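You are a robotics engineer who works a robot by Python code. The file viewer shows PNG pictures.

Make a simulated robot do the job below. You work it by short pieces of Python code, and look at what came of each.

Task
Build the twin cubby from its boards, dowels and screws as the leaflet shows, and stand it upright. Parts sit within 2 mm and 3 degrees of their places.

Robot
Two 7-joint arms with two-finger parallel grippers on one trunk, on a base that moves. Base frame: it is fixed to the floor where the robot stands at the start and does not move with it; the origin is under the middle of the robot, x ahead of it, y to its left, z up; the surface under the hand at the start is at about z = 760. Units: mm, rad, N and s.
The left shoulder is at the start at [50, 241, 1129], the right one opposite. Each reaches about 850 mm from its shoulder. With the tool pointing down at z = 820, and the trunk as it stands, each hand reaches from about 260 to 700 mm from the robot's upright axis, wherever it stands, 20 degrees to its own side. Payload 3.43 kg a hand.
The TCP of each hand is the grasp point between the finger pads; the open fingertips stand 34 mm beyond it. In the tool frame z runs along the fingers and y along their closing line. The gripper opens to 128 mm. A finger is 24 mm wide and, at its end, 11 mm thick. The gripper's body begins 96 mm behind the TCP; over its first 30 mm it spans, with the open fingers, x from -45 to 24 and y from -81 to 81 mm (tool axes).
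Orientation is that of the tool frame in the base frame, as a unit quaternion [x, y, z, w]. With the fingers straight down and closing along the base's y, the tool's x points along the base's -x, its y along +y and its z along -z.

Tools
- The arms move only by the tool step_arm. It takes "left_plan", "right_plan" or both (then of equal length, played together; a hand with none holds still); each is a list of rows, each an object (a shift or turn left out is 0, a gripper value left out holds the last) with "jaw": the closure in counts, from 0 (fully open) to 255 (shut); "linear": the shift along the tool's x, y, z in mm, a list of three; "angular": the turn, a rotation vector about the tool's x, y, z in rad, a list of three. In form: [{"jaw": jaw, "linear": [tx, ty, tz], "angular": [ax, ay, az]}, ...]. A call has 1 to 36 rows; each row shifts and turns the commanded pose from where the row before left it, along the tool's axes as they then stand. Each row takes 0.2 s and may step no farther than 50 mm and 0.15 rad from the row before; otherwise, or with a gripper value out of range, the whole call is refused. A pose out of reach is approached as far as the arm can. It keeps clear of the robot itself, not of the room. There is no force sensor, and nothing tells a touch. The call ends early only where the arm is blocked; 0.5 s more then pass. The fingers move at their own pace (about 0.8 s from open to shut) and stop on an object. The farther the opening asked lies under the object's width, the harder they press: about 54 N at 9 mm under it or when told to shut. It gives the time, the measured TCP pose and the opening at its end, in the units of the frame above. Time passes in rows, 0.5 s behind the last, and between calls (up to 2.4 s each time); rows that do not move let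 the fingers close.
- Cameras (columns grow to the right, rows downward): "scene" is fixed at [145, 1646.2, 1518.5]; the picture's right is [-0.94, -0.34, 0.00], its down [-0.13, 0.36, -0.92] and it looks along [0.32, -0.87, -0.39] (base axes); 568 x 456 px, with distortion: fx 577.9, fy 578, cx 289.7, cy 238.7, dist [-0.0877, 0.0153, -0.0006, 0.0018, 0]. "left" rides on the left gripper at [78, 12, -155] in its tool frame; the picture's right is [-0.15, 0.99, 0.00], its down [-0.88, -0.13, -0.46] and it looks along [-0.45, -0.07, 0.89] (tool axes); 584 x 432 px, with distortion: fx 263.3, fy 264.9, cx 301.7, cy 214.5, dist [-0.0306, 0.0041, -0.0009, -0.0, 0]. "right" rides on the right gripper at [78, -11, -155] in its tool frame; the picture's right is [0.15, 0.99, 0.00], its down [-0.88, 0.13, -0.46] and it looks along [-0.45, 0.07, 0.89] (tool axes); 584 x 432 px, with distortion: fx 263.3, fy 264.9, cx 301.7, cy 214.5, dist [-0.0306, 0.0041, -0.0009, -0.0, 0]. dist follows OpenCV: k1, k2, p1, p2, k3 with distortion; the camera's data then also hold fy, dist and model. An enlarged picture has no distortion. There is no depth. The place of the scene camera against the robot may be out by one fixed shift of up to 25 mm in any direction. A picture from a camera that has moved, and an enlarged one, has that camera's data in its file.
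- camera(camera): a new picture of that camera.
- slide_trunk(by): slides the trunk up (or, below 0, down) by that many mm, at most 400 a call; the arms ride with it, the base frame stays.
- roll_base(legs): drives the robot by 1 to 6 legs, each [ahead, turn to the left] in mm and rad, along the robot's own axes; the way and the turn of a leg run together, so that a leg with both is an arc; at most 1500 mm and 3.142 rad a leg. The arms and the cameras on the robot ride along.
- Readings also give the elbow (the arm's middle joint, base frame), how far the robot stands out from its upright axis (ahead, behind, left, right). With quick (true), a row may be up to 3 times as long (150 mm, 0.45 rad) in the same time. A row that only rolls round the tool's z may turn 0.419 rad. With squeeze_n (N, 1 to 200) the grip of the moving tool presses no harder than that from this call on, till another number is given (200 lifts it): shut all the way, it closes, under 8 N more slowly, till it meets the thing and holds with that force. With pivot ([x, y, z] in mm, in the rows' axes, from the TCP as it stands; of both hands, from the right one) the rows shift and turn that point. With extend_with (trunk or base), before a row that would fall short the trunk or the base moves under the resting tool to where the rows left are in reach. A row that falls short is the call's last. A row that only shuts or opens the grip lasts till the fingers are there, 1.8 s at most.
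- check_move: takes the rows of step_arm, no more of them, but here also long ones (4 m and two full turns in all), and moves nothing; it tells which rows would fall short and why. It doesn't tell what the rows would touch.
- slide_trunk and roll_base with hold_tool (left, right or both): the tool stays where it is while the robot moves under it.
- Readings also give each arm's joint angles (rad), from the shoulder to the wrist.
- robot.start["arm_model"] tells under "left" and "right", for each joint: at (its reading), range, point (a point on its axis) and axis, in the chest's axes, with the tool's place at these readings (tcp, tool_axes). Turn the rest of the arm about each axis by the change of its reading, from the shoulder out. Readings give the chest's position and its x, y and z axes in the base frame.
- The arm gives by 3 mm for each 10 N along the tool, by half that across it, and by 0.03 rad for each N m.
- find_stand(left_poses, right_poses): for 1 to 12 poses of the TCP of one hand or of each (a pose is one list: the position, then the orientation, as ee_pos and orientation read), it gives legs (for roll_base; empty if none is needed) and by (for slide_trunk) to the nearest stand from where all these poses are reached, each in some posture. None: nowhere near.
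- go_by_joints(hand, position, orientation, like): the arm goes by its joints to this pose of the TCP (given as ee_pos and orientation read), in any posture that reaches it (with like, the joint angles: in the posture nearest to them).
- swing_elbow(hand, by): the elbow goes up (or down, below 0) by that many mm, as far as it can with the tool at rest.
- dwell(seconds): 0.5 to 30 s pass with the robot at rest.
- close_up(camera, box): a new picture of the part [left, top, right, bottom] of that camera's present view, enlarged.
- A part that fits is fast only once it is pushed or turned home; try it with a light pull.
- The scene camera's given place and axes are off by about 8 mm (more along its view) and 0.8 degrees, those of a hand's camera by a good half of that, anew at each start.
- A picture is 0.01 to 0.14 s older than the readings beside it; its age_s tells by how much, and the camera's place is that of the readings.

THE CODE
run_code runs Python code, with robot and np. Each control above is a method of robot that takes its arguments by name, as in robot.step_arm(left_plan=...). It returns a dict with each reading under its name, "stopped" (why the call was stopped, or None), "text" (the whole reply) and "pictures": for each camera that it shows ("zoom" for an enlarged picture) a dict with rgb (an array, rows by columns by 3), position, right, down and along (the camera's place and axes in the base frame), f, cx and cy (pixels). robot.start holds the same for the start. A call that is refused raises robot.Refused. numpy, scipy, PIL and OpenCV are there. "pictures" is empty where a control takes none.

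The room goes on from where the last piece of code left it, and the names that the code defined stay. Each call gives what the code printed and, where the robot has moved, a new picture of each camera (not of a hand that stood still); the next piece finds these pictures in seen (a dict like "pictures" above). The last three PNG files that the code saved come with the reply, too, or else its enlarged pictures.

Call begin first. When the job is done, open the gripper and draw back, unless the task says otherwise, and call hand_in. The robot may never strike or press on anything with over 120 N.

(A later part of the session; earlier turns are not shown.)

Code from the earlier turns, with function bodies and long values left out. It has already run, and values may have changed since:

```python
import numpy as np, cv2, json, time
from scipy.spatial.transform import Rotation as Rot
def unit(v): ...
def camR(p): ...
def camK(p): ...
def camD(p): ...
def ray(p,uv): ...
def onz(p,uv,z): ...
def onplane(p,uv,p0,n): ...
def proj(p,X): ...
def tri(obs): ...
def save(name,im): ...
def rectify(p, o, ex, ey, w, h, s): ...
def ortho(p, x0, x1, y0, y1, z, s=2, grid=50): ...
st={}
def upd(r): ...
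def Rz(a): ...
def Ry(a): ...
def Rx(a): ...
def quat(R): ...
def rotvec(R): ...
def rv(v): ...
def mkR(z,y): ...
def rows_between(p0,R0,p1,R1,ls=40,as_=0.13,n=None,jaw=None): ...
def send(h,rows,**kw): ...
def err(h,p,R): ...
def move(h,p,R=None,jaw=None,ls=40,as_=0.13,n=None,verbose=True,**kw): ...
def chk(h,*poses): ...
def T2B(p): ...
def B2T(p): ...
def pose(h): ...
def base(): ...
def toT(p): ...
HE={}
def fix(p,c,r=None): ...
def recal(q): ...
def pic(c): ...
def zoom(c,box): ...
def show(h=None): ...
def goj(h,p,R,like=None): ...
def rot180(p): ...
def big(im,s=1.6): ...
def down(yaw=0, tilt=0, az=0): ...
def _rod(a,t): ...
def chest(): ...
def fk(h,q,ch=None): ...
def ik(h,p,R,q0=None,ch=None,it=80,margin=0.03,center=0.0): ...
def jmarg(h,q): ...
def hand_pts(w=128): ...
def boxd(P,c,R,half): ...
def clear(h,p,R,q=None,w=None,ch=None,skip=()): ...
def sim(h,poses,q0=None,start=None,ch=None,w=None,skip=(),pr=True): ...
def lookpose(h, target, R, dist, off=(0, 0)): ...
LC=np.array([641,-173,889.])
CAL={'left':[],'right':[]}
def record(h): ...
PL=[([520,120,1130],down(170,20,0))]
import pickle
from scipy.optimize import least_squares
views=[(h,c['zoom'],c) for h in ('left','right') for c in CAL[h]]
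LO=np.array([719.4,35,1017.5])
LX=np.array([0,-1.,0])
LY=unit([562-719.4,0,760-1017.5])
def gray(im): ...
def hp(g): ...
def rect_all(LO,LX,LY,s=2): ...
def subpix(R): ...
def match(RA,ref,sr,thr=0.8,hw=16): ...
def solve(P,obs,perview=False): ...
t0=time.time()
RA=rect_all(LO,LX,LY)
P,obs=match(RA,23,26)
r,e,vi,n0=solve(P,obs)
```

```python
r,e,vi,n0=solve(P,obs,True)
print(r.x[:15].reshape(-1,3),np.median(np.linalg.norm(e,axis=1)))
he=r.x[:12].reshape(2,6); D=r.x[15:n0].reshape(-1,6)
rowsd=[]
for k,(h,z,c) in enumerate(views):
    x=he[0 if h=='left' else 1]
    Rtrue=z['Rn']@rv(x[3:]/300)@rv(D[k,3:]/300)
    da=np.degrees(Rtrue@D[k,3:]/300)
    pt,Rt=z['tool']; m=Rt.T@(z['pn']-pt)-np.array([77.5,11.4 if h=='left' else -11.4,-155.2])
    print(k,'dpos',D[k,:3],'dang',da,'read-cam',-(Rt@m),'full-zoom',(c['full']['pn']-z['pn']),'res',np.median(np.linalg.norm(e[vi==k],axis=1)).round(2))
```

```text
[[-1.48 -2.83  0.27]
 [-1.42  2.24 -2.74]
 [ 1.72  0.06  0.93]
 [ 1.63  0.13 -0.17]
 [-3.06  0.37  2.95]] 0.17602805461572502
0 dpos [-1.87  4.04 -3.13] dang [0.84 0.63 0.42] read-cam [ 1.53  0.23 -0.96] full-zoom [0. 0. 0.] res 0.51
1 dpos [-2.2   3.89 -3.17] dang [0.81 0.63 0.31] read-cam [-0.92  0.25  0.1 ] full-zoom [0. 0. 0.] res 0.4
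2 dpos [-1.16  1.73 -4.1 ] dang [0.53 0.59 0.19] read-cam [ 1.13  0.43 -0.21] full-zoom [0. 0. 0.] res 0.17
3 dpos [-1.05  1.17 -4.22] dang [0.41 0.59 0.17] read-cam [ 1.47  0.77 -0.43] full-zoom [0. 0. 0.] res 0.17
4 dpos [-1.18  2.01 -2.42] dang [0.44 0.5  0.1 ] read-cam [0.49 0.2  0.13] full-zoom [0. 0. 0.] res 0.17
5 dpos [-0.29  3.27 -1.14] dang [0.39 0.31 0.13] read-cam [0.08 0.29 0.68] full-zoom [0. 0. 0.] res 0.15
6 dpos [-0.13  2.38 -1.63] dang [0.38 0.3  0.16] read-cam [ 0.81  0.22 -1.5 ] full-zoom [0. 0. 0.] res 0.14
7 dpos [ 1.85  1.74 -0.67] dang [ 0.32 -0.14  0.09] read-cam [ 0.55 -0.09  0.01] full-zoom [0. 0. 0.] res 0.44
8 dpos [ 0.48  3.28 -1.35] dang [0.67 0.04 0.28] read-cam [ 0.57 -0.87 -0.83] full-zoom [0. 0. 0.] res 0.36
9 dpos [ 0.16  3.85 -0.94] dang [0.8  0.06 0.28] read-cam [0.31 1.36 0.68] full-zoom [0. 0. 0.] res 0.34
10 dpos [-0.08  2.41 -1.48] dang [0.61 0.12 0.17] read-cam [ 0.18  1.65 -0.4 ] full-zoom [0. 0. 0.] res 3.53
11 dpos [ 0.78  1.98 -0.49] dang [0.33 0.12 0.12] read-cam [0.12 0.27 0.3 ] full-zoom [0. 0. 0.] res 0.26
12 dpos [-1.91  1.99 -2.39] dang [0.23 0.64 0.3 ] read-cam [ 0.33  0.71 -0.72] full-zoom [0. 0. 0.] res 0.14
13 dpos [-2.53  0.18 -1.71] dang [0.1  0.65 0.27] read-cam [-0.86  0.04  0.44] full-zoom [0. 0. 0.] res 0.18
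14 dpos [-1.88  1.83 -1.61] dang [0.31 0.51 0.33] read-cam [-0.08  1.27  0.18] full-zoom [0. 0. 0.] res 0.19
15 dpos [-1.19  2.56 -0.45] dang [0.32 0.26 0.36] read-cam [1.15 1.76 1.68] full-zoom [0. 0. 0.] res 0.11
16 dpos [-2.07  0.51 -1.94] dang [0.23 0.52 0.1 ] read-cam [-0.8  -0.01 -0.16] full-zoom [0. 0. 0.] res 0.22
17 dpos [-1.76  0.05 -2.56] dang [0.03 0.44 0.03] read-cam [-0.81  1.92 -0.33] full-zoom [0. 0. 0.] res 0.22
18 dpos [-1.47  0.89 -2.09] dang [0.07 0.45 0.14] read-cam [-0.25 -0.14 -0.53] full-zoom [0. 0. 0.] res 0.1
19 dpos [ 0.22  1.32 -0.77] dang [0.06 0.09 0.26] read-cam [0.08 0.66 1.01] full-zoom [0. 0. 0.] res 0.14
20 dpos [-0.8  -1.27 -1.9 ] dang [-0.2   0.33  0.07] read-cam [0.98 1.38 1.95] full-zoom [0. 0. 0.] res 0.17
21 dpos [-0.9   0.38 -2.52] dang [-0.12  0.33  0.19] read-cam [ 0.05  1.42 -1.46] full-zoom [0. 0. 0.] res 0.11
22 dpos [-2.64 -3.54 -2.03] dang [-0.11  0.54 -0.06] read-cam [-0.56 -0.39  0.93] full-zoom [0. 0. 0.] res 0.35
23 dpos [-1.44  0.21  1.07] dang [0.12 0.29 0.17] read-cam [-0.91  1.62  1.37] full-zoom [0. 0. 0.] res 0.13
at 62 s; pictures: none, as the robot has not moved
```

```python
def gn(fun,x0,it=12,w=None,eps=1e-4,lam=1e-6):
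    x=np.array(x0,float)
    for k in range(it):
        r0=fun(x); J=np.empty((len(r0),len(x)))
        for i in range(len(x)):
            d=x.copy(); d[i]+=eps; J[:,i]=(fun(d)-r0)/eps
        W=np.ones(len(r0)) if w is None else w(r0)
        H=J.T@(J*W[:,None]); dx=-np.linalg.solve(H+lam*np.eye(len(x)),J.T@(W*r0)); x+=dx
        if np.abs(dx).max()<1e-3: break
    return x,fun(x),np.linalg.inv(H+lam*np.eye(len(x)))
def solve2(P,obs,sp=0.7,sa=0.5):
    vi=np.array([o[0] for o in obs]); pi=np.array([o[1] for o in obs]); uv=np.array([o[2] for o in obs])
    Rn=np.array([v[1]['Rn'] for v in views]); pn=np.array([v[1]['pn'] for v in views]); hi=np.array([0 if v[0]=='left' else 1 for v in views])
    f=np.array([[v[1]['f'],v[1]['f']] for v in views]); c=np.array([[v[1]['cx'],v[1]['cy']] for v in views])
    LN=np.cross(LX,LY); nv=len(views); n0=15+6*nv
    def fun(x):
        he=x[:12].reshape(2,6); pl=x[12:15]; Q=x[n0:].reshape(-1,2)
        X=LO+Q[:,:1]*LX+Q[:,1:]*LY+(pl[0]+pl[1]*(Q[:,:1]-200)/200+pl[2]*(Q[:,1:]-150)/150)*LN
        R=Rn@Rot.from_rotvec(he[hi,3:]/300).as_matrix(); o=pn+np.einsum('vij,vj->vi',Rn,he[hi,:3])
        d=x[15:n0].reshape(nv,6); R=Rot.from_rotvec(d[:,3:]/300).as_matrix()@R; o=o+d[:,:3]
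        C=np.einsum('nji,nj->ni',R[vi],X[pi]-o[vi])
        return np.r_[(C[:,:2]/C[:,2:]*f[vi]+c[vi]-uv).ravel()/0.15,(d/np.array([sp]*3+[sa]*3)).ravel()]
    n=2*len(obs)
    def w(r):
        e=np.linalg.norm(r[:n].reshape(-1,2),axis=1); s=max(2.0,1.5*np.median(e))
        return np.r_[np.repeat(1/(1+(e/s)**2)**2,2),np.ones(len(r)-n)]
    x,r,C=gn(fun,np.r_[np.zeros(n0),P.ravel()],it=25,w=w)
    return x,r[:n].reshape(-1,2)*0.15,vi,n0,C
t0=time.time()
x,e,vi,n0,C=solve2(P,obs)
print(x[:15].reshape(-1,3),np.sqrt(np.diag(C))[:15],np.median(np.linalg.norm(e,axis=1)),time.time()-t0)
D=x[15:n0].reshape(-1,6)
for k,(h,z,c) in enumerate(views):
    pt,Rt=z['tool']; m=Rt.T@(z['pn']-pt)-np.array([77.5,11.4 if h=='left' else -11.4,-155.2])
    print(k,'dpos',D[k,:3],'dang',np.degrees(D[k,3:]/300),'read-cam',-(Rt@m),'res',np.median(np.linalg.norm(e[vi==k],axis=1)).round(2))
```

```text
[[-0.   -6.43  2.33]
 [-1.37  2.3  -1.44]
 [ 1.32  0.78  0.43]
 [ 2.68  1.12  0.14]
 [-9.03 -0.86  3.83]] [0.23 0.94 2.19 0.16 0.18 0.26 0.22 0.9  2.04 0.16 0.18 0.25 0.5  0.11 0.07] 0.08223543965265886 2.2855658531188965
0 dpos [ 0.09 -0.66 -0.34] dang [ 0.03  0.04 -0.03] read-cam [ 1.53  0.23 -0.96] res 0.07
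1 dpos [0.06 0.24 0.7 ] dang [-0.01  0.04 -0.03] read-cam [-0.92  0.25  0.1 ] res 0.07
2 dpos [0.54 0.08 0.02] dang [-0.05 -0.09 -0.03] read-cam [ 1.13  0.43 -0.21] res 0.08
3 dpos [ 0.32  0.1  -1.05] dang [-0.08 -0.04  0.  ] read-cam [ 1.47  0.77 -0.43] res 0.09
4 dpos [-0.47  0.68  0.25] dang [ 0.03 -0.04 -0.04] read-cam [0.49 0.2  0.13] res 0.08
5 dpos [-0.03 -0.27  1.13] dang [0.07 0.07 0.02] read-cam [0.08 0.29 0.68] res 0.1
6 dpos [-0.51 -0.56 -0.32] dang [ 0.    0.01 -0.  ] read-cam [ 0.81  0.22 -1.5 ] res 0.09
7 dpos [ 0.78 -0.71  0.36] dang [-0.06 -0.08 -0.  ] read-cam [ 0.55 -0.09  0.01] res 0.07
8 dpos [-0.09 -0.75 -0.81] dang [-0.09 -0.02  0.05] read-cam [ 0.57 -0.87 -0.83] res 0.1
9 dpos [-0.7   1.66  0.67] dang [-0.09  0.04 -0.06] read-cam [0.31 1.36 0.68] res 0.07
10 dpos [ 0.11  0.04 -0.16] dang [-0.01  0.02 -0.06] read-cam [ 0.18  1.65 -0.4 ] res 0.1
11 dpos [ 0.34 -0.49 -0.15] dang [-0.    0.04  0.01] read-cam [0.12 0.27 0.3 ] res 0.07
12 dpos [ 0.62  0.73 -0.81] dang [-0.05  0.02 -0.06] read-cam [ 0.33  0.71 -0.72] res 0.06
13 dpos [-0.8   0.31 -0.2 ] dang [-0.02  0.07 -0.03] read-cam [-0.86  0.04  0.44] res 0.11
14 dpos [ 0.3  -0.44  0.24] dang [0.11 0.05 0.08] read-cam [-0.08  1.27  0.18] res 0.09
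15 dpos [-0.05  0.7   0.98] dang [-0.03 -0.2  -0.04] read-cam [1.15 1.76 1.68] res 0.09
16 dpos [-0.93 -0.55 -0.76] dang [ 0.15 -0.04  0.07] read-cam [-0.8  -0.01 -0.16] res 0.09
17 dpos [-0.25  0.66 -0.48] dang [ 0.   -0.02  0.02] read-cam [-0.81  1.92 -0.33] res 0.09
18 dpos [ 0.63 -0.85 -0.76] dang [ 0.02  0.05 -0.02] read-cam [-0.25 -0.14 -0.53] res 0.06
19 dpos [-0.09 -0.39  0.41] dang [-0.02 -0.03 -0.01] read-cam [0.08 0.66 1.01] res 0.07
20 dpos [0.95 0.33 0.44] dang [-0.02  0.05  0.1 ] read-cam [0.98 1.38 1.95] res 0.1
21 dpos [ 0.41 -0.09 -0.88] dang [ 0.04 -0.03  0.14] read-cam [ 0.05  1.42 -1.46] res 0.06
22 dpos [-0.77 -0.4   0.34] dang [-0.   -0.    0.03] read-cam [-0.56 -0.39  0.93] res 0.11
23 dpos [-0.45  0.65  1.18] dang [ 0.05  0.15 -0.02] read-cam [-0.91  1.62  1.37] res 0.07
at 62 s; pictures: none, as the robot has not moved
```

```python
he=x[:12].reshape(2,6).copy(); he[:,3:]/=300
HE['left']=he[0]; HE['right']=he[1]
# nominal mounts, averaged
MN={}
for h in ('left','right'):
    Rs=[c['zoom']['tool'][1].T@c['zoom']['Rn'] for c in CAL[h]]; ts=[c['zoom']['tool'][1].T@(c['zoom']['pn']-c['zoom']['tool'][0]) for c in CAL[h]]
    MN[h]=(np.mean(ts,0),Rot.from_matrix(Rs).mean().as_matrix()); print(h,MN[h][0],MN[h][1].round(4).tolist(), 'true pos',MN[h][0]+MN[h][1]@HE[h][:3])
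def intool(p):
    h=p['cam']; t,R=MN[h]; q=dict(p); x=HE[h]
    RR=R@rv(x[3:]); q['position']=t+R@x[:3]; q['right'],q['down'],q['along']=RR.T
    return q
def draw(p,pts,im=None,s=1,col=(0,255,0),lines=None,size=7):
    im=(big(p['rgb'],s) if s!=1 else p['rgb'].copy()) if im is None else im
    uv=(proj(p,np.array(pts,float).reshape(-1,3))+0.5)*s-0.5
    if lines is None:
        for u in uv:
            if abs(u).max()<5000: cv2.drawMarker(im,tuple(np.round(u).astype(int).tolist()),col,cv2.MARKER_CROSS,size,1)
    else:
        for i,j in lines:
            if abs(uv[[i,j]]).max()<9000: cv2.line(im,tuple(np.round(uv[i]*16).astype(int).tolist()),tuple(np.round(uv[j]*16).astype(int).tolist()),col,1,cv2.LINE_AA,4)
    return im
def gam(im,g=0.6): return (255*(im/255.)**g).astype(np.uint8)
ims=[]
for h,bs in (('left',([160,180,257,252],[360,155,457,227])),('right',([150,150,247,222],[350,175,447,247]))):
    row=[]
    for b in bs:
        z=intool(zoom(h,b)); z['rgb']=gam(z['rgb'])
        row.append(draw(z,[[x_,y_,z_] for x_ in(-12,12) for y_ in(-75,-64,64,75) for z_ in (34,0)]))
    ims.append(np.hstack(row))
save('a.png',np.vstack(ims))
```

```text
left [  77.45   11.67 -155.4 ] [[-0.1468, -0.8804, -0.4509], [0.9892, -0.1306, -0.067], [0.0001, -0.4559, 0.89]] true pos [  82.05   12.36 -150.39]
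right [  77.37  -11.04 -154.98] [[0.1467, -0.8806, -0.4507], [0.9892, 0.1306, 0.0668], [0.0, -0.4556, 0.8902]] true pos [  76.68   -9.6  -154.96]
at 62 s; pictures: a.png
```

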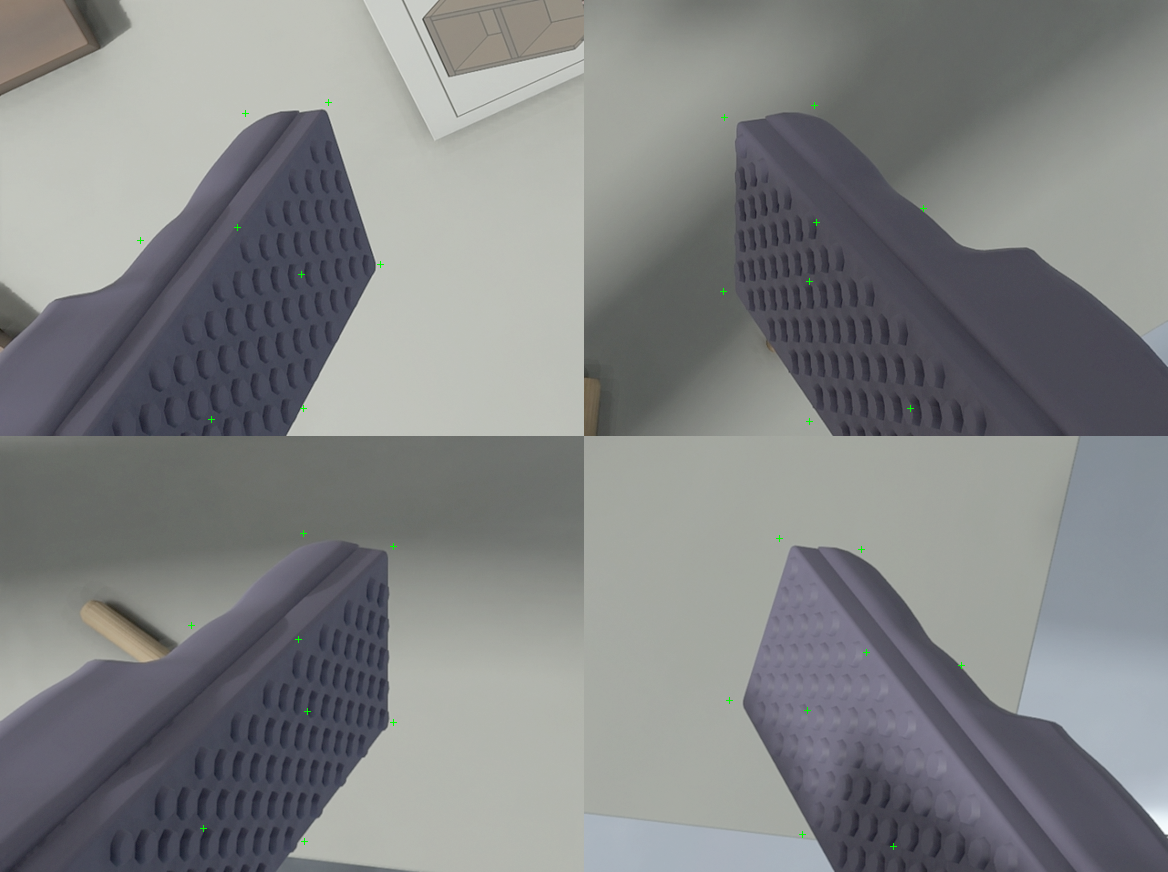

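```python
def reproj(src,dst):
    H,W=dst['rgb'].shape[:2]; i,j=np.meshgrid(np.arange(W),np.arange(H))
    d=ray(dst,np.c_[i.ravel(),j.ravel()]); uv=proj(src,src['position']+d*500).reshape(H,W,2).astype(np.float32)
    return cv2.remap(np.ascontiguousarray(src['rgb']),uv[...,0],uv[...,1],cv2.INTER_CUBIC)
z6=zoom('left',[230,50,327,122]); z2=zoom('left',[160,0,440,207]); f1=pic('left')
def shift(a,b):
    a=cv2.GaussianBlur(gray(a).astype(np.float32),(0,0),3); b=cv2.GaussianBlur(gray(b).astype(np.float32),(0,0),3)
    return np.array(subpix(cv2.matchTemplate(a,b[20:-20,20:-20],cv2.TM_CCOEFF_NORMED)))-[20,20,0]
print(z6['f'],z6['cx'],z6['cy'],z6['rgb'].shape,'z2 in z6',shift(reproj(z2,z6),z6['rgb']),'full in z6',shift(reproj(f1,z6),z6['rgb']))
# exact camera pose from the leaflet
pl=x[12:15]; LN=np.cross(LX,LY)
def onleaf(Q): 
    Q=np.array(Q,float); return LO+Q[:,:1]*LX+Q[:,1:]*LY+(pl[0]+pl[1]*(Q[:,:1]-200)/200+pl[2]*(Q[:,1:]-150)/150)*LN
c3=onleaf([[0,0],[400,0],[0,300]]); LO2=c3[0]; LX2=unit(c3[1]-c3[0]); LY2=unit(c3[2]-c3[0]); LN2=unit(np.cross(LX2,LY2))
ref=zoom('left',[170,10,450,217])
g0=gray(ref['rgb']); pts=cv2.goodFeaturesToTrack(g0,200,0.05,12).reshape(-1,2)
X=onplane(ref,pts,LO2,LN2); Q=np.c_[(X-LO2)@LX2,(X-LO2)@LY2]; ok=(Q[:,0]>10)&(Q[:,0]<400)&(Q[:,1]>10)&(Q[:,1]<290); pts=pts[ok]; X=X[ok]
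def truepose():
    z=zoom('left',[170,10,450,217])
    p1,s_,_=cv2.calcOpticalFlowPyrLK(g0,gray(z['rgb']),pts.astype(np.float32),None,winSize=(17,17),maxLevel=3)
    def fun(v):
        q=dict(ref); R=rv(v[3:]/300)@camR(ref); q['right'],q['down'],q['along']=R.T; q['position']=ref['position']+v[:3]
        return (proj(q,X)-p1).ravel()
    v,r_,_=gn(fun,np.zeros(6),w=lambda r:1/(1+(r/max(0.15,2*np.median(abs(r))))**2)**2)
    Rt=ref['tool'][1]; tcp=v[:3]+(rv(v[3:]/300)-np.eye(3))@(ref['tool'][0]-ref['position'])
    return Rt.T@tcp, np.degrees(Rt.T@v[3:]/300), Rt.T@(z['tool'][0]-ref['tool'][0]), Rt.T@(z['pn']-ref['pn'])
cum=np.zeros(3)
for d in [[0,0,0],[0,0,0],[0.5,0,0],[0.5,0,0],[1,0,0],[-1,0,0],[-1,0,0],[0,0.5,0],[0,0.5,0],[0,2,0],[0,-3,0],[0,0,-1],[0,0,-4],[0,0,5]]:
    upd(robot.step_arm(left_plan=[{'linear':d}])); cum+=d
    a=truepose(); upd(robot.dwell(seconds=1)); b=truepose()
    print(cum,'true',a[0],b[0],b[1],'read',b[2],'cam',b[3])
```

```text
1567.0 431.7 984.8 (436, 584, 3) z2 in z6 [-1.03 -0.94  1.  ] full in z6 [-2.38 -2.    1.  ]
[0. 0. 0.] true [-0.06  0.06  0.12] [-0.05 -0.05  0.17] [-0.01 -0.   -0.03] read [-0.08 -0.06  0.17] cam [-0.04 -0.19  0.15]
[0. 0. 0.] true [-0.07 -0.07  0.2 ] [-0.06  0.02  0.18] [-0.02 -0.01 -0.02] read [-0.04  0.02  0.22] cam [-0.08 -0.06  0.17]
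[0.5 0.  0. ] true [-0.06  0.01  0.19] [-0.06 -0.01  0.18] [-0.02 -0.   -0.02] read [-0.04  0.02  0.22] cam [-0.08 -0.06  0.17]
[1. 0. 0.] true [ 0.9  -0.    0.68] [ 0.73 -0.16  0.3 ] [ 0.01  0.01 -0.02] read [ 0.12 -0.04  1.77] cam [1.3  0.08 0.75]
[2. 0. 0.] true [ 1.6  -0.21  0.75] [ 1.61 -0.49  0.53] [-0.02 -0.01 -0.03] read [ 2.09 -0.42  1.64] cam [ 1.28 -0.59  0.63]
[1. 0. 0.] true [ 0.29 -0.29 -0.1 ] [ 0.76 -0.23  0.3 ] [-0.01  0.01 -0.01] read [ 1.02 -0.51  2.73] cam [ 2.04 -0.17  1.01]
[0. 0. 0.] true [-0.42 -0.   -0.17] [-0.48 -0.13 -0.28] [-0.01  0.01 -0.02] read [-0.98 -0.08 -0.14] cam [-0.11 -0.46 -0.2 ]
[0.  0.5 0. ] true [-0.48 -0.12 -0.27] [-0.48 -0.06 -0.26] [-0.01  0.   -0.02] read [-0.94  0.   -0.09] cam [-0.15 -0.32 -0.18]
[0. 1. 0.] true [-0.5  -0.11 -0.24] [-0.48 -0.11 -0.26] [-0.02  0.   -0.02] read [-0.94  0.   -0.09] cam [-0.15 -0.32 -0.18]
[0. 3. 0.] true [-0.21  3.33 -0.22] [-0.09  2.8  -0.23] [-0.02  0.01 -0.  ] read [0.09 2.71 1.97] cam [ 0.64  2.13 -0.15]
[0. 0. 0.] true [-0.23 -0.13 -0.41] [-0.17  0.28 -0.55] [-0.01 -0.01 -0.02] read [-1.07  1.54  1.28] cam [0.44 0.46 0.36]
[ 0.  0. -1.] true [-0.38 -0.02 -1.78] [-0.42 -0.03 -1.95] [-0.    0.   -0.02] read [ 0.09 -0.31 -0.64] cam [-0.82  0.59 -1.92]
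[ 0.  0. -5.] true [-0.5  -0.33 -5.67] [-0.48 -0.34 -5.58] [-0.   -0.   -0.02] read [-1.04 -0.04 -3.95] cam [-1.01 -0.82 -5.93]
[0. 0. 0.] true [-0.36  0.02 -0.68] [-0.37  0.02 -0.85] [-0.02  0.   -0.01] read [-0.36  1.16  0.91] cam [-0.67  0.84 -0.04]
at 83 s; pictures: scene, 193_zoom.png, 195_zoom.png, 197_zoom.png
```

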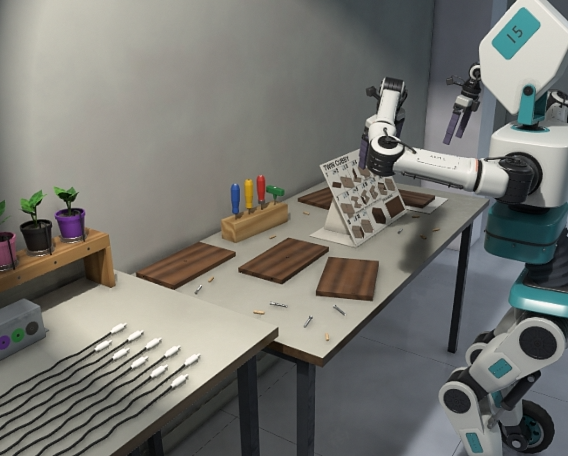

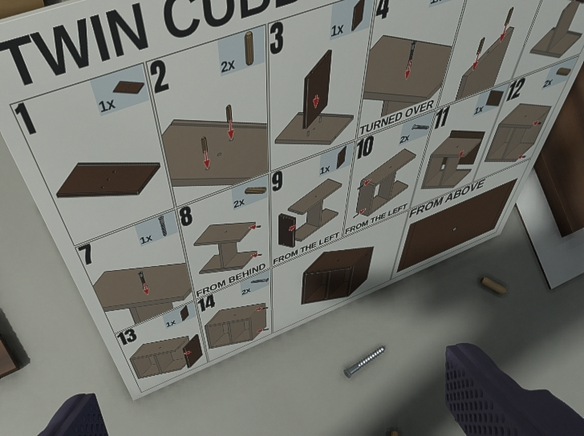

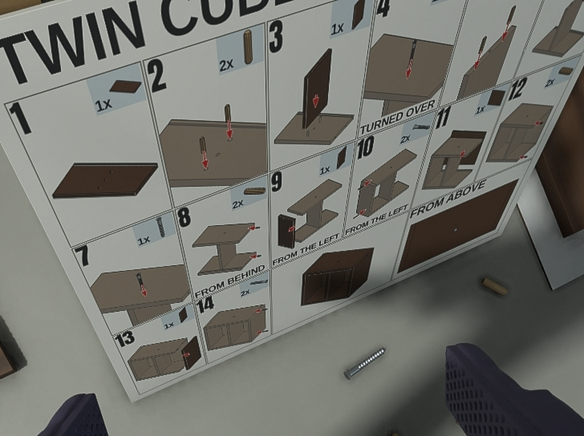

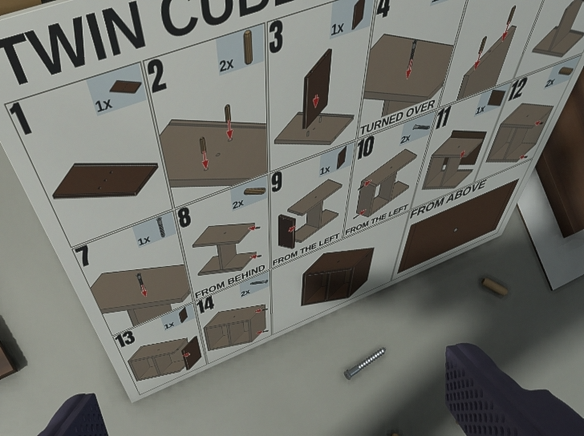

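```python
lib6 = r'''
def camK(p):
    return np.array([[p['f'],0,p['cx']-0.5],[0,p.get('fy',p['f']),p['cy']-0.5],[0,0,1.]])
def mixR(Ra,Rb,k): return Ra@rv(k*rotvec(Ra.T@Rb))
def fix(p,c,r=None):
    q=toT(p); q['cam']=c
    U,_,Vt=np.linalg.svd(camR(q)); Rn=U@Vt; pn=q['position'].copy()
    if c in ('left','right'):
        q['read']=pose(c); q['raw']=(pn,Rn); fuse(q)
    else: q['Rn']=Rn; q['pn']=pn
    return recal(q)
def fuse(q):
    t,R=MN[q['cam']]; pn,Rn=q['raw']; pr,Rr=q['read']
    Rc=Rn@R.T; Rt=mixR(Rc,Rr,0.3)
    pt=0.5*(pr+pn-Rt@t)
    settool(q,pt,Rt)
def settool(q,pt,Rt):
    t,R=MN[q['cam']]; q['tool']=(pt,Rt); q['pn']=pt+Rt@t; q['Rn']=Rt@R; return recal(q)
'''
open('/workdir/lib6.py','w').write(lib6)
exec(lib6)
print('z2 in z6',shift(reproj(z2,z6),z6['rgb']),'full in z6',shift(reproj(f1,z6),z6['rgb']))
for h,z,c in views:
    if 'raw' not in z:
        z['raw']=(z['pn'],z['Rn']); z['read']=z['tool']
    fuse(z)
LO,LX,LY=LO2,LX2,unit(np.cross(LN2,LX2))
RA=rect_all(LO,LX,LY)
P1,o1=match(RA,23,10); P2,o2=match(RA,11,10)
P=np.r_[P1,P2]; obs=o1+[(a,b+len(P1),c) for a,b,c in o2]
def solve3(P,obs,sp=0.5,sa=0.35,pri=3.0):
    vi=np.array([o[0] for o in obs]); pi=np.array([o[1] for o in obs]); uv=np.array([o[2] for o in obs])
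    Rn=np.array([v[1]['Rn'] for v in views]); pn=np.array([v[1]['pn'] for v in views]); hi=np.array([0 if v[0]=='left' else 1 for v in views])
    f=np.array([[v[1]['f'],v[1]['f']] for v in views]); c=np.array([[v[1]['cx'],v[1]['cy']] for v in views])-0.5
    LN=np.cross(LX,LY); nv=len(views); n0=15+6*nv
    def fun(x):
        he=x[:12].reshape(2,6); pl=x[12:15]; Q=x[n0:].reshape(-1,2)
        X=LO+Q[:,:1]*LX+Q[:,1:]*LY+(pl[0]+pl[1]*(Q[:,:1]-200)/200+pl[2]*(Q[:,1:]-150)/150)*LN
        R=Rn@Rot.from_rotvec(he[hi,3:]/300).as_matrix(); o=pn+np.einsum('vij,vj->vi',Rn,he[hi,:3])
        d=x[15:n0].reshape(nv,6); R=Rot.from_rotvec(d[:,3:]/300).as_matrix()@R; o=o+d[:,:3]
        C=np.einsum('nji,nj->ni',R[vi],X[pi]-o[vi])
        return np.r_[(C[:,:2]/C[:,2:]*f[vi]+c[vi]-uv).ravel()/0.15,(d/np.array([sp]*3+[sa]*3)).ravel(),he[:,:3].ravel()/pri]
    n=2*len(obs)
    def w(r):
        e=np.linalg.norm(r[:n].reshape(-1,2),axis=1); s=max(2.0,1.5*np.median(e))
        return np.r_[np.repeat(1/(1+(e/s)**2)**2,2),np.ones(len(r)-n)]
    x,r,C=gn(fun,np.r_[np.zeros(n0),P.ravel()],it=25,w=w)
    return x,r[:n].reshape(-1,2)*0.15,vi,n0,C
x,e,vi,n0,C=solve3(P,obs)
print(len(obs),x[:15].reshape(-1,3),np.sqrt(np.diag(C))[:15],np.median(np.linalg.norm(e,axis=1)))
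D=x[15:n0].reshape(-1,6); print('per-view sd',D.std(0))
he=x[:12].reshape(2,6).copy(); he[:,3:]/=300
HE['left']=he[0]; HE['right']=he[1]
for h in ('left','right'): print(h,'true pos',MN[h][0]+MN[h][1]@HE[h][:3])
FZ={}
ims=[]
for h,bs in (('left',([160,180,257,252],[360,155,457,227])),('right',([150,150,247,222],[350,175,447,247]))):
    row=[]
    for b in bs:
        z=intool(zoom(h,b)); z['rgb']=gam(z['rgb']); FZ[h,b[0]>300]=z
        row.append(draw(z,[[x_,y_,z_] for x_ in(-12,12) for y_ in(-64,64) for z_ in (34,-40)],lines=[(0,4),(0,1),(4,5),(2,6),(2,3),(6,7)]))
    ims.append(np.hstack(row))
save('a.png',np.vstack(ims))
```

```text
z2 in z6 [-0.06  0.01  1.  ] full in z6 [0.04 0.6  0.99]
4675 [[-0.3  -5.77  0.67]
 [-1.2   2.06 -1.28]
 [ 1.21  1.08 -0.8 ]
 [ 2.81  0.81  0.28]
 [-0.18 -0.16 -0.01]] [0.16 0.54 1.23 0.11 0.12 0.17 0.16 0.51 1.14 0.11 0.12 0.16 0.31 0.07 0.04] 0.068421356369097
per-view sd [0.36 0.46 0.41 0.25 0.28 0.2 ]
left true pos [  82.27   12.09 -152.18]
right true pos [  76.95   -9.76 -156.19]
at 83 s; pictures: a.png
```

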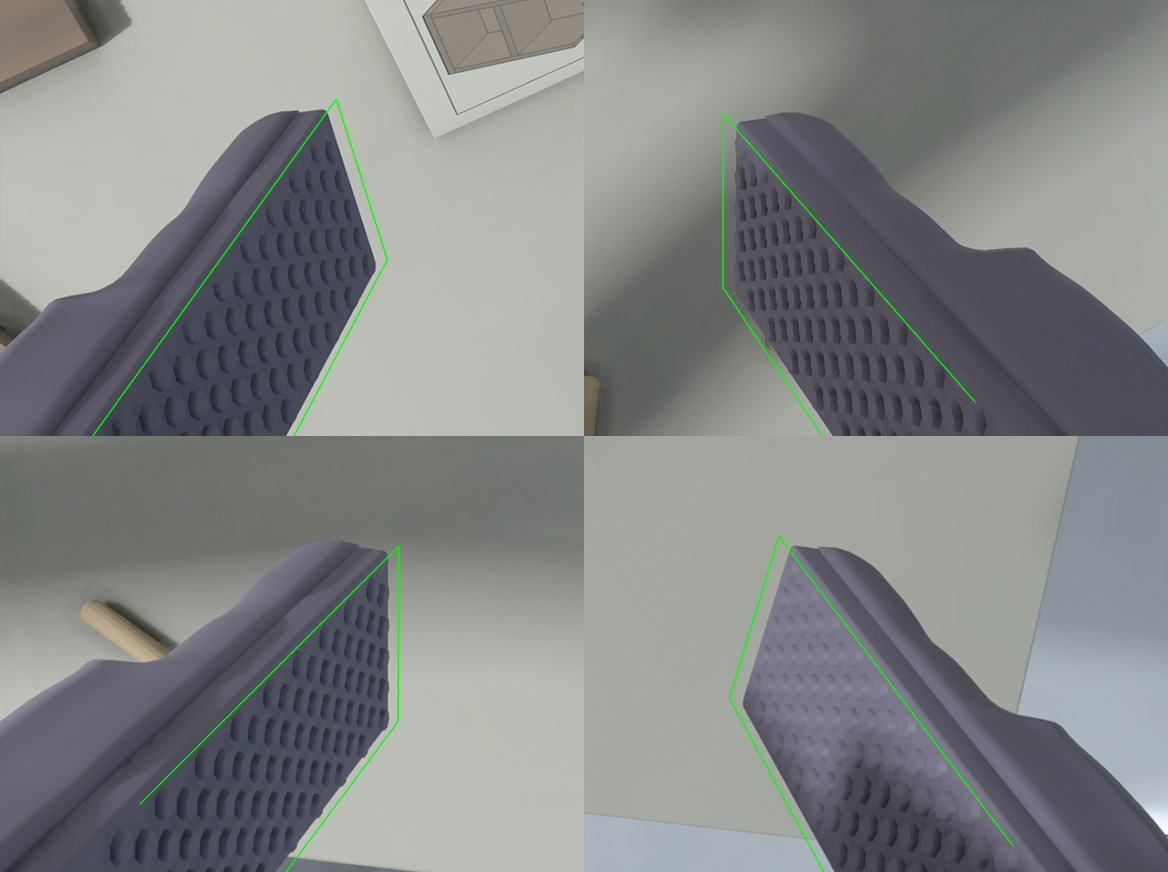

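```python
lib7 = r'''
CMD={}; VAR={}
def anchor(h=None):
    for hh in ([h] if h else ['left','right']):
        CMD[hh]=pose(hh); VAR[hh]=0.45
def _after(h,p,R,r,free,verbose,dist):
    e,a=err(h,p,R)
    bad=bool(r.get('stopped')) or 'short' in r['text']
    if bad:
        print(r['text'].split('time_s')[0][:400]); anchor(h)
    elif free:
        if np.linalg.norm(e)>4 or np.linalg.norm(a)>1.5: anchor(h)
        else:
            V=VAR[h]+(0.002*dist)**2+0.02; k=V/(V+0.6)
            pm,Rm=pose(h); CMD[h]=(p-k*e,mixR(R,Rm,k)); VAR[h]=V*(1-k)
    else: CMD[h]=(p,R)
    if verbose or bad or np.linalg.norm(e)>4 or np.linalg.norm(a)>1.5: print(h,'at',pose(h)[0],'err',e,a,'w',st[h+'_gripper_width'],'t',st['time_s'])
    return not bad
def jawc(w): return int(np.clip(round(255*(1-w/128.)),0,255))
def path(h,poses,jaw=None,ls=40,as_=0.13,free=True,verbose=True,n=None,hold=0,**kw):
    p0,R0=CMD[h]; rows=[]; dist=0
    for p,R in poses:
        p=CMD[h][0] if p is None else np.array(p,float); R=R0 if R is None else R
        rows+=rows_between(p0,R0,p,R,ls,as_,n,jaw); dist+=np.linalg.norm(p-p0)+200*np.linalg.norm(rotvec(R0.T@R)); p0,R0=p,R
    rows+=[{'linear':[0,0,0]}]*hold
    r=send(h,rows,**kw)
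    return _after(h,p0,R0,r,free,verbose,dist)
def move(h,p=None,R=None,**kw): return path(h,[(p,R)],**kw)
def rel(h,d,free=False,**kw): return move(h,CMD[h][0]+np.array(d,float),None,free=free,**kw)
def grip(h,w,sq=None,extra=1):
    kw={} if sq is None else {'squeeze_n':sq}
    r=upd(robot.step_arm(**{h+'_plan':[{'jaw':jawc(w)}]+[{'linear':[0,0,0]}]*extra},**kw)); print(h,'grip',st[h+'_gripper_width']); return st[h+'_gripper_width']
def roll(legs,**kw):
    r=upd(robot.roll_base(legs=[[float(a),float(np.radians(b))] for a,b in legs],**kw)); upd(robot.dwell(seconds=1)); anchor(); print('base',base(),r.get('stopped')); return r
def trunk(by,**kw):
    r=upd(robot.slide_trunk(by=float(by),**kw)); anchor(); print('chest',st['chest position'][2],r.get('stopped')); return r
_goj=goj
def gj(h,p,R,like=None):
    r=_goj(h,p,R,like); anchor(h); return r
def zoomat(c,X,mag=6,ref=None):
    f=pic(c) if ref is None else ref
    H,W=f['rgb'].shape[:2]; u,v=proj(f,X); w,h=W/mag,H/mag
    u=np.clip(u,w/2,W-w/2); v=np.clip(v,h/2,H-h/2)
    return zoom(c,[u-w/2,v-h/2,u+w/2,v+h/2])
def tile(ims,n=2):
    H=max(i.shape[0] for i in ims); W=max(i.shape[1] for i in ims)
    ims=[np.pad(i,((0,H-i.shape[0]),(0,W-i.shape[1]),(0,0))) for i in ims]
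    while len(ims)%n: ims.append(np.zeros_like(ims[0]))
    return np.vstack([np.hstack(ims[k:k+n]) for k in range(0,len(ims),n)])
'''
open('/workdir/lib7.py','w').write(lib7)
exec(lib7)
anchor()
ps=[([560,120,1100],down(0,25,-20)),([760,130,1010],down(-50,38,-50))]
_=sim('left',ps)
```

```text
0 [ 560.  120. 1100.] ikerr 0.0 clear 151 leaflet q [ 1.89  0.56 -1.43  1.54 -1.57  1.54  1.01] elb [ 307.  390. 1217.]
1 [ 760.  130. 1010.] ikerr 11.5 clear 20 leaflet q [ 1.67  0.02 -1.3   0.06 -1.33  1.25 -0.89] elb [ 358.  231. 1163.]
at 83 s; pictures: none, as the robot has not moved
```

```python
ps=[([540,160,1080],down(0,20,0)),([700,190,1010],down(-30,38,-25))]
_=sim('left',ps)
SV=[]
move('left',*ps[0]); SV.append(pic('left'))
move('left',*ps[1]); SV.append(pic('left'))
save('a.png',big(SV[0]['rgb'],1.7)); save('b.png',big(zoom('left',[200,0,500,222])['rgb'],1.7))
```

```text
0 [ 540.  160. 1080.] ikerr 0.0 clear 158 leaflet q [ 1.92  0.6  -1.5   1.6  -1.57  1.64  1.  ] elb [ 299.  401. 1220.]
1 [ 700.  190. 1010.] ikerr 0.0 clear 74 leaflet q [ 1.66  0.61 -1.49  1.22 -1.67  1.06  0.1 ] elb [ 313.  404. 1152.]
left at [ 539.14  163.02 1080.2 ] err [ 0.86 -3.02 -0.2 ] [-0.11  0.07  0.15] w 128.3 t 84.1
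left at [ 701.61  189.98 1011.5 ] err [-1.61  0.02 -1.5 ] [-0.14 -0.11  0.02] w 128.3 t 85.6
at 86 s; pictures: scene, left, a.png, b.png
```

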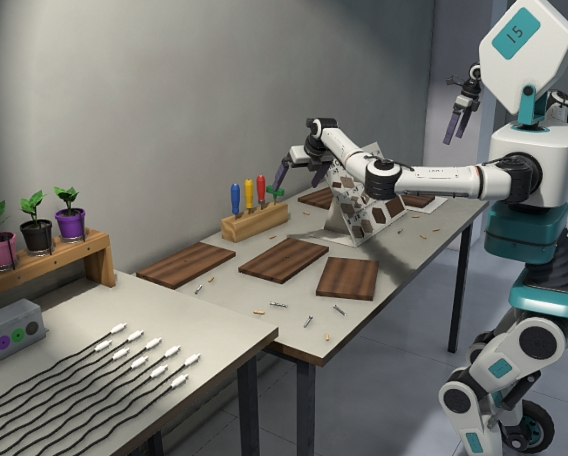

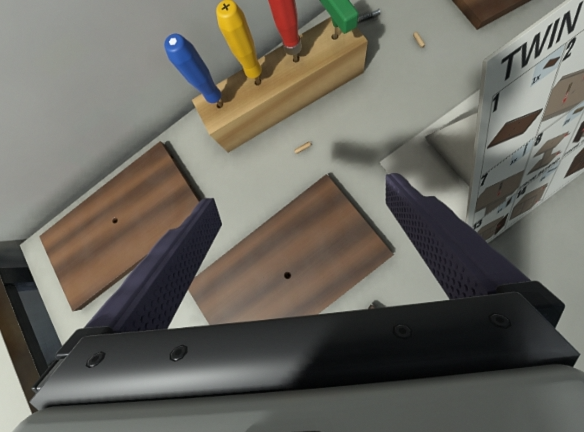

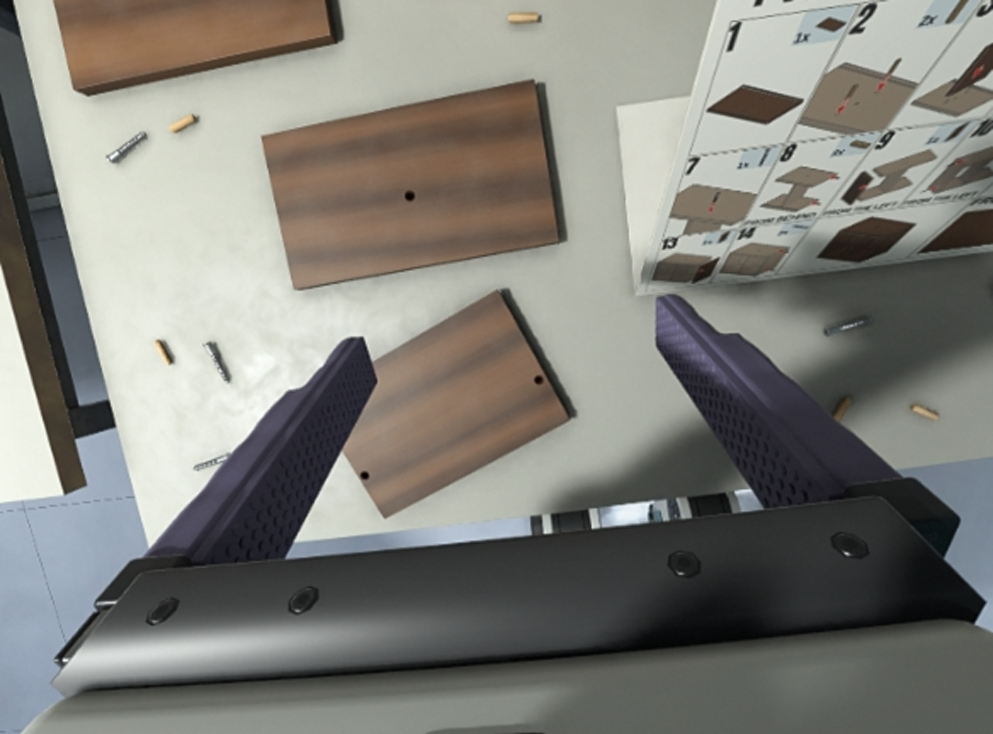

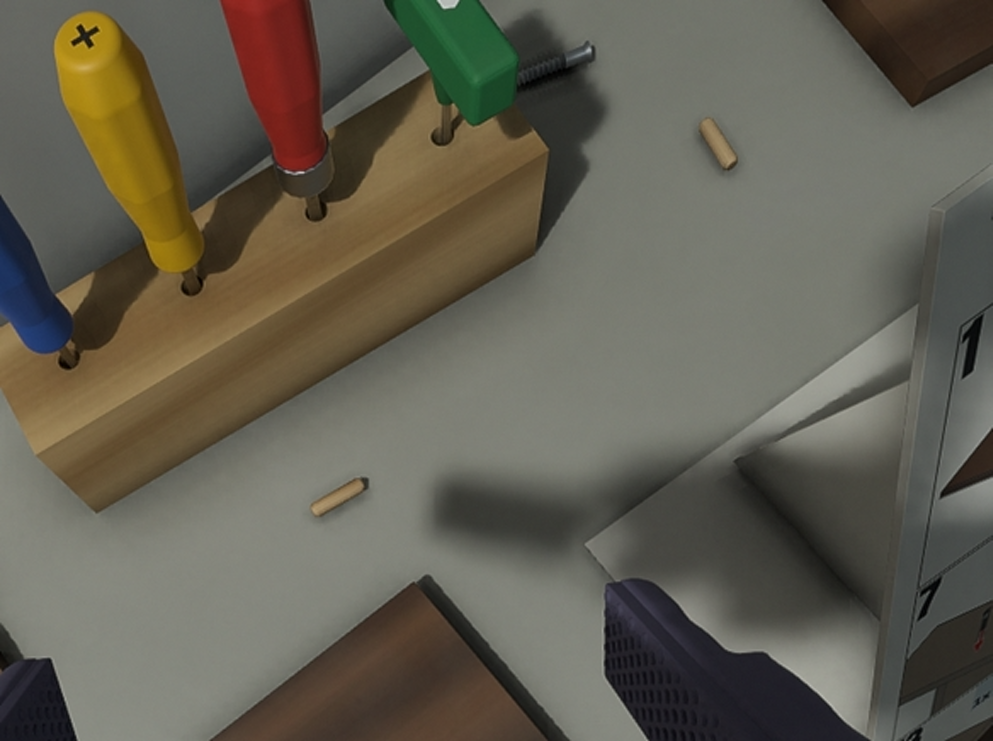

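```python
print('screw6 head',onz(SV[1],[379,12],764),'dowel',onz(SV[1],[419,40],764))
a=zoom('scene',[175,275,225,315]); b=zoom('scene',[255,285,350,345]); c=zoom('scene',[132,245,227,300]); d=zoom('scene',[232,240,327,300])
save('a.png',tile([gam(i['rgb'],0.7) for i in (a,b,c,d)]))
f=pic('left')
a=zoom('left',[335,0,432,72]); b=zoom('left',[150,15,247,110]); c=zoom('left',[255,110,352,182]); d=zoom('left',[240,240,337,312])
save('b.png',tile([gam(i['rgb'],0.7) for i in (a,b,c,d)]))
```

```text
screw6 head [ 974.53 -138.51  764.  ] dowel [ 883.27 -152.13  764.  ]
at 86 s; pictures: a.png, b.png
```

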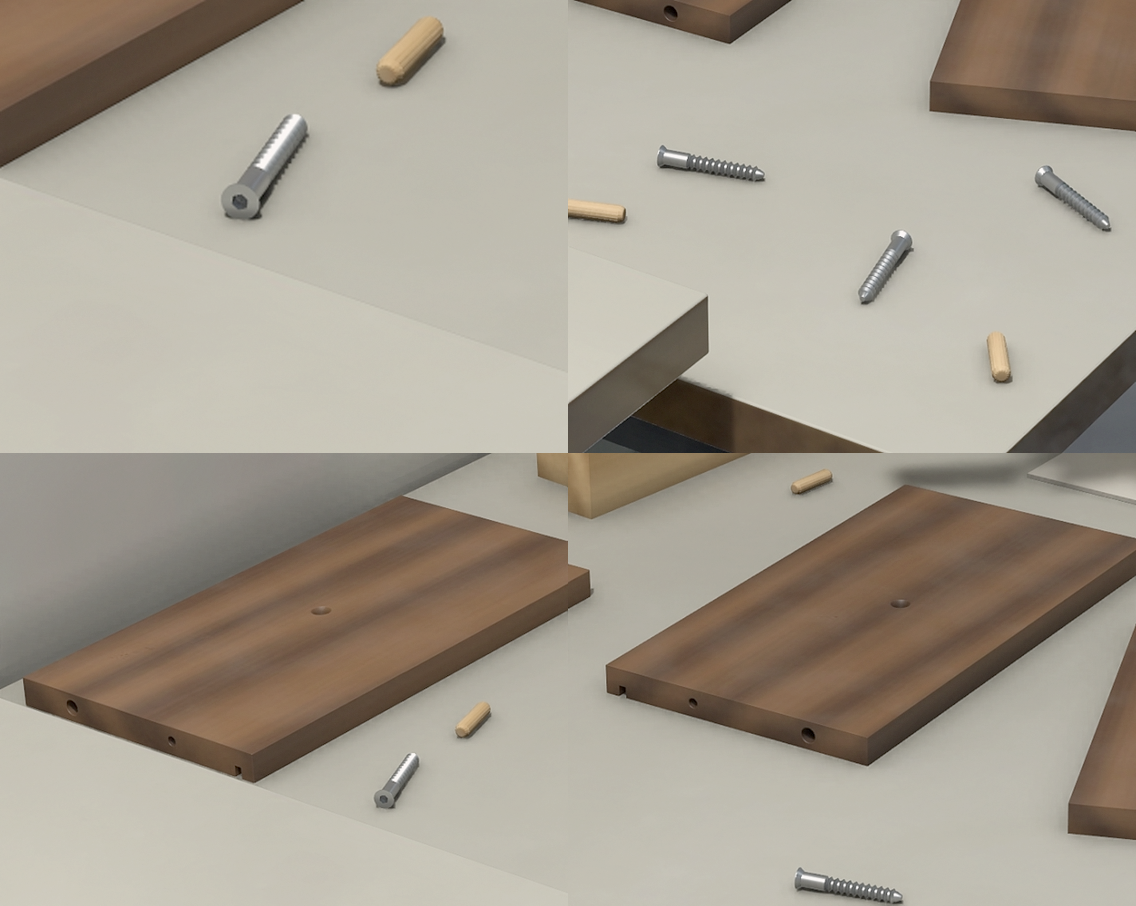

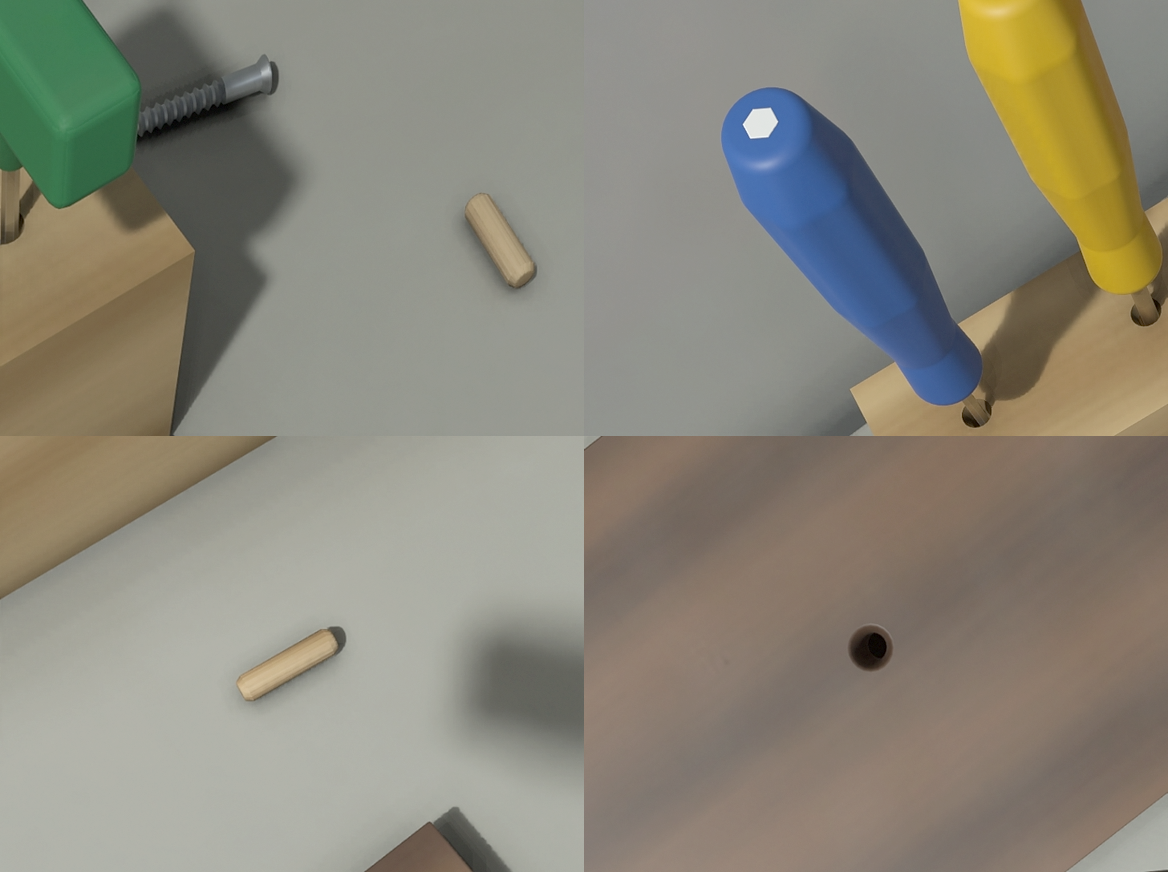

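```python
lib8 = r'''
from scipy.ndimage import map_coordinates
BOXE=[(0,1),(2,3),(4,5),(6,7),(0,2),(1,3),(4,6),(5,7),(0,4),(1,5),(2,6),(3,7)]
SG=np.array([[a,b,c] for a in(-1,1) for b in(-1,1) for c in(-1,1)],float)
def corners(c,R,half): return np.array(c,float)+(SG*np.array(half,float))@R.T
def drawbox(p,b,im=None,s=1,col=(0,255,0)): return draw(p,corners(*b),im,s,col,BOXE)
def feat(p):
    if '_f' not in p:
        f=np.log(cv2.GaussianBlur(p['rgb'].astype(np.float32),(0,0),0.7)+6)
        p['_f']={'lum':f.mean(2),'red':cv2.GaussianBlur(f[...,0]-f[...,2],(0,0),0.8),'lin':cv2.GaussianBlur(p['rgb'].astype(np.float32).mean(2),(0,0),0.7)}
    return p['_f']
def hidden(o,X,boxes,eps=0.6):
    hid=np.zeros(len(X),bool)
    for c,R,half in boxes:
        a=(o-np.array(c,float))@R; b=(X-np.array(c,float))@R; d=b-a; hh=np.array(half,float)-eps
        d=np.where(abs(d)<1e-9,1e-9,d); t0=(-hh-a)/d; t1=(hh-a)/d
        tn=np.minimum(t0,t1).max(1); tf=np.maximum(t0,t1).min(1)
        hid|=(tn<tf)&(tn<1)&(tf>0)
    return hid
def handboxes(h,tool=None,w=None,m=2.5):
    p,R=pose(h) if tool is None else tool; w=st[h+'_gripper_width'] if w is None else w
    B=[([0,s*(w/2+6),5],[12+m,7+m,30+m]) for s in(-1,1)]+[([0,s*(w/2+10),-55],[13+m,11+m,45+m]) for s in(-1,1)]+[([-10,0,-135],[37+m,85,41+m])]
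    return [(p+R@np.array(c,float),R,hh) for c,hh in B]
def box_samples(boxes,step=6):
    # (box index, local unit point, local direction, the two face normals)
    S=[]
    for bi,(c,R,half) in enumerate(boxes):
        for i,j in BOXE:
            ax=int(np.argmax(abs(SG[j]-SG[i]))); n=max(2,int(2*half[ax]/step))
            for t in (np.arange(n)+0.5)/n:
                if min(t,1-t)*2*half[ax]<2.5: continue
                S.append((bi,SG[i]+(SG[j]-SG[i])*t,ax))
    return np.array([s[0] for s in S]),np.array([s[1] for s in S]),np.array([s[2] for s in S])
def _pts(boxes,bi,U):
    C=np.array([b[0] for b in boxes],float); R=np.array([b[1] for b in boxes]); H=np.array([b[2] for b in boxes],float)
    return C[bi]+np.einsum('nij,nj->ni',R[bi],U*H[bi])
def edge_search(p,uv,n,sr,sil,pol=None):
    F=feat(p); t=np.arange(-sr-1.5,sr+1.51,0.5); tang=np.c_[-n[:,1],n[:,0]]
    def prof(img):
        acc=0
        for k in(-1.5,0,1.5):
            Q=uv[:,None,:]+t[None,:,None]*n[:,None,:]+k*tang[:,None,:]
            acc=acc+map_coordinates(img,[Q[...,1],Q[...,0]],order=1,mode='nearest')
        return acc/3
    L=prof(F['lin']); gl=(L[:,2:]-L[:,:-2]); gl=gl/(L.mean(1,keepdims=True)+8); gr=prof(F['red']); gr=gr[:,2:]-gr[:,:-2]
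    tt=t[1:-1]
    if pol is None: sc=np.where(sil[:,None],np.maximum(-gr,0)*1.5+0.25*abs(gl),abs(gl)+0.5*abs(gr))
    else: sc=np.maximum(pol*gl,0)
    sc2=sc*np.exp(-0.5*(tt/(1.2*sr))**2); k=np.clip(sc2.argmax(1),1,len(tt)-2); i=np.arange(len(k))
    a,b,c=sc[i,k-1],sc[i,k],sc[i,k+1]; den=a-2*b+c; d=np.clip(np.where(abs(den)>1e-9,(a-c)/(2*np.where(abs(den)>1e-9,den,1)),0),-1,1)
    return tt[k]+0.5*d,b
def fit_boxes(pics,model,x0,srs=(8,4,2.5),occ=None,prior=None,sd=None,step=6,out=None,inner=True,pr=True,thr=0.03,circles=None):
    # srs: search ranges in mm at the part
    x=np.array(x0,float); sd=np.full(len(x),30.) if sd is None else np.array(sd,float); xp=x.copy() if prior is None else np.array(prior,float)
    bi,U,ax=box_samples(model(x),step)
    for sr in srs:
        B=model(x); X=_pts(B,bi,U); Rb=np.array([b[1] for b in B])[bi]; M=[]
        Dv=Rb[np.arange(len(bi)),:,ax]
        for p in pics:
            o=p['position']; H,W=p['rgb'].shape[:2]; uv=proj(p,X)
            oc=list(B)+list(occ or [])+list(p.get('occ',[]))
            ok=(uv[:,0]>6)&(uv[:,0]<W-6)&(uv[:,1]>6)&(uv[:,1]<H-6)&~hidden(o,X,oc)
            loc=np.einsum('nji,nj->ni',Rb,o-X); fr=(loc*U>0); fr[np.arange(len(bi)),ax]=False; nf=fr.sum(1)
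            sil=nf==1; ok&=(nf>0) if inner else sil
            Un=U.copy(); Un[np.arange(len(bi)),ax]=0
            if len(B)>1:
                for k,b in enumerate(B): ok&=~((bi!=k)&(boxd(X,*b)<1.0))
            if ok.sum()==0: continue
            t=proj(p,X[ok]+Dv[ok])-uv[ok]; t/=np.linalg.norm(t,axis=1,keepdims=True); n=np.c_[t[:,1],-t[:,0]]
            outw=proj(p,X[ok]+np.einsum('nij,nj->ni',Rb[ok],Un[ok]))-uv[ok]; n*=np.sign((n*outw).sum(1)+1e-9)[:,None]
            sc=p['f']/np.median(np.linalg.norm(X[ok]-o,axis=1))
            s2=sil[ok].copy()
            if len(B)>1:
                dd=ray(p,uv[ok]+n*2*sc); s2&=~hidden(o,o+dd*3000,B,0)
            d,q=edge_search(p,uv[ok],n,max(2.0,sr*sc),s2)
            g=q>thr; idx=np.where(ok)[0][g]
            M.append((p,idx,uv[ok][g]+n[g]*d[g,None],n[g],sc))
        def fun(x):
            X=_pts(model(x),bi,U)
            return np.r_[np.concatenate([((proj(p,X[idx])-m)*n).sum(1)/np.hypot(0.35,0.15*sc) for p,idx,m,n,sc in M]),(x-xp)/sd]
        def w(r):
            k=len(r)-len(x); s=max(1.0,2.0*np.median(abs(r[:k]))); return np.r_[1/(1+(r[:k]/s)**2)**2,np.ones(len(x))]
        x,r,C=gn(fun,x,it=15,w=w,eps=1e-3)
    r=r[:-len(x)]
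    if pr: print('fit',x,'n',len(r),'inl %.2f'%(abs(r)<2).mean(),'sd',3*np.sqrt(np.diag(C)))
    if out:
        ims=[]; k=0
        for p,idx,m,n,sc in M:
            im=gam(p['rgb'],0.75); rr=r[k:k+len(idx)]; k+=len(idx)
            for u,e in zip(m,rr): cv2.circle(im,tuple(np.round(u).astype(int).tolist()),1,(0,255,0) if abs(e)<2 else (255,0,0),-1)
            ims.append(im)
        save(out,tile(ims,2 if len(ims)>1 else 1))
    return x
_fix0=fix
def fix(p,c,r=None):
    q=_fix0(p,c); q['occ']=handboxes('left')+handboxes('right')
    if c in ('left','right'): q['occ']=handboxes(c,q['tool'])+handboxes('left' if c=='right' else 'right')
    return q
'''
open('/workdir/lib8.py','w').write(lib8)
exec(lib8)
for p in SV: p['occ']=handboxes('left',p['tool'])
fA=pic('left')
z1=zoomat('left',[708,255,776],2.2,fA)
move('left',[560,330,1000],down(10,20,10))
fB=pic('left'); z2=zoomat('left',[708,255,776],1.9,fB)
move('left',[520,200,960],down(20,45,20))
fC=pic('left'); z3=zoomat('left',[708,255,776],1.7,fC)
mA=lambda x:[([x[0],x[1],x[2]+x[6]/2],Rz(x[3]),[x[4]/2,x[5]/2,x[6]/2])]
xA=fit_boxes([z1,z2,z3,SV[0]],mA,[706,250,760,1.5,160,290,16],srs=(10,5,2,1.2),out='a.png')
```

```text
left at [559.37 330.2  999.1 ] err [ 0.63 -0.2   0.9 ] [-0.12  0.26 -0.01] w 128.3 t 87.2
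left at [520.47 199.02 960.5 ] err [-0.47  0.98 -0.5 ] [-0.09 -0.06 -0.05] w 128.3 t 88.4
fit [701.33 257.67 760.78   1.89 160.25 297.5   14.54] n 623 inl 0.84 sd [0.14 0.12 0.61 0.04 0.18 0.3  0.57]
at 88 s; pictures: scene, left, a.png
```

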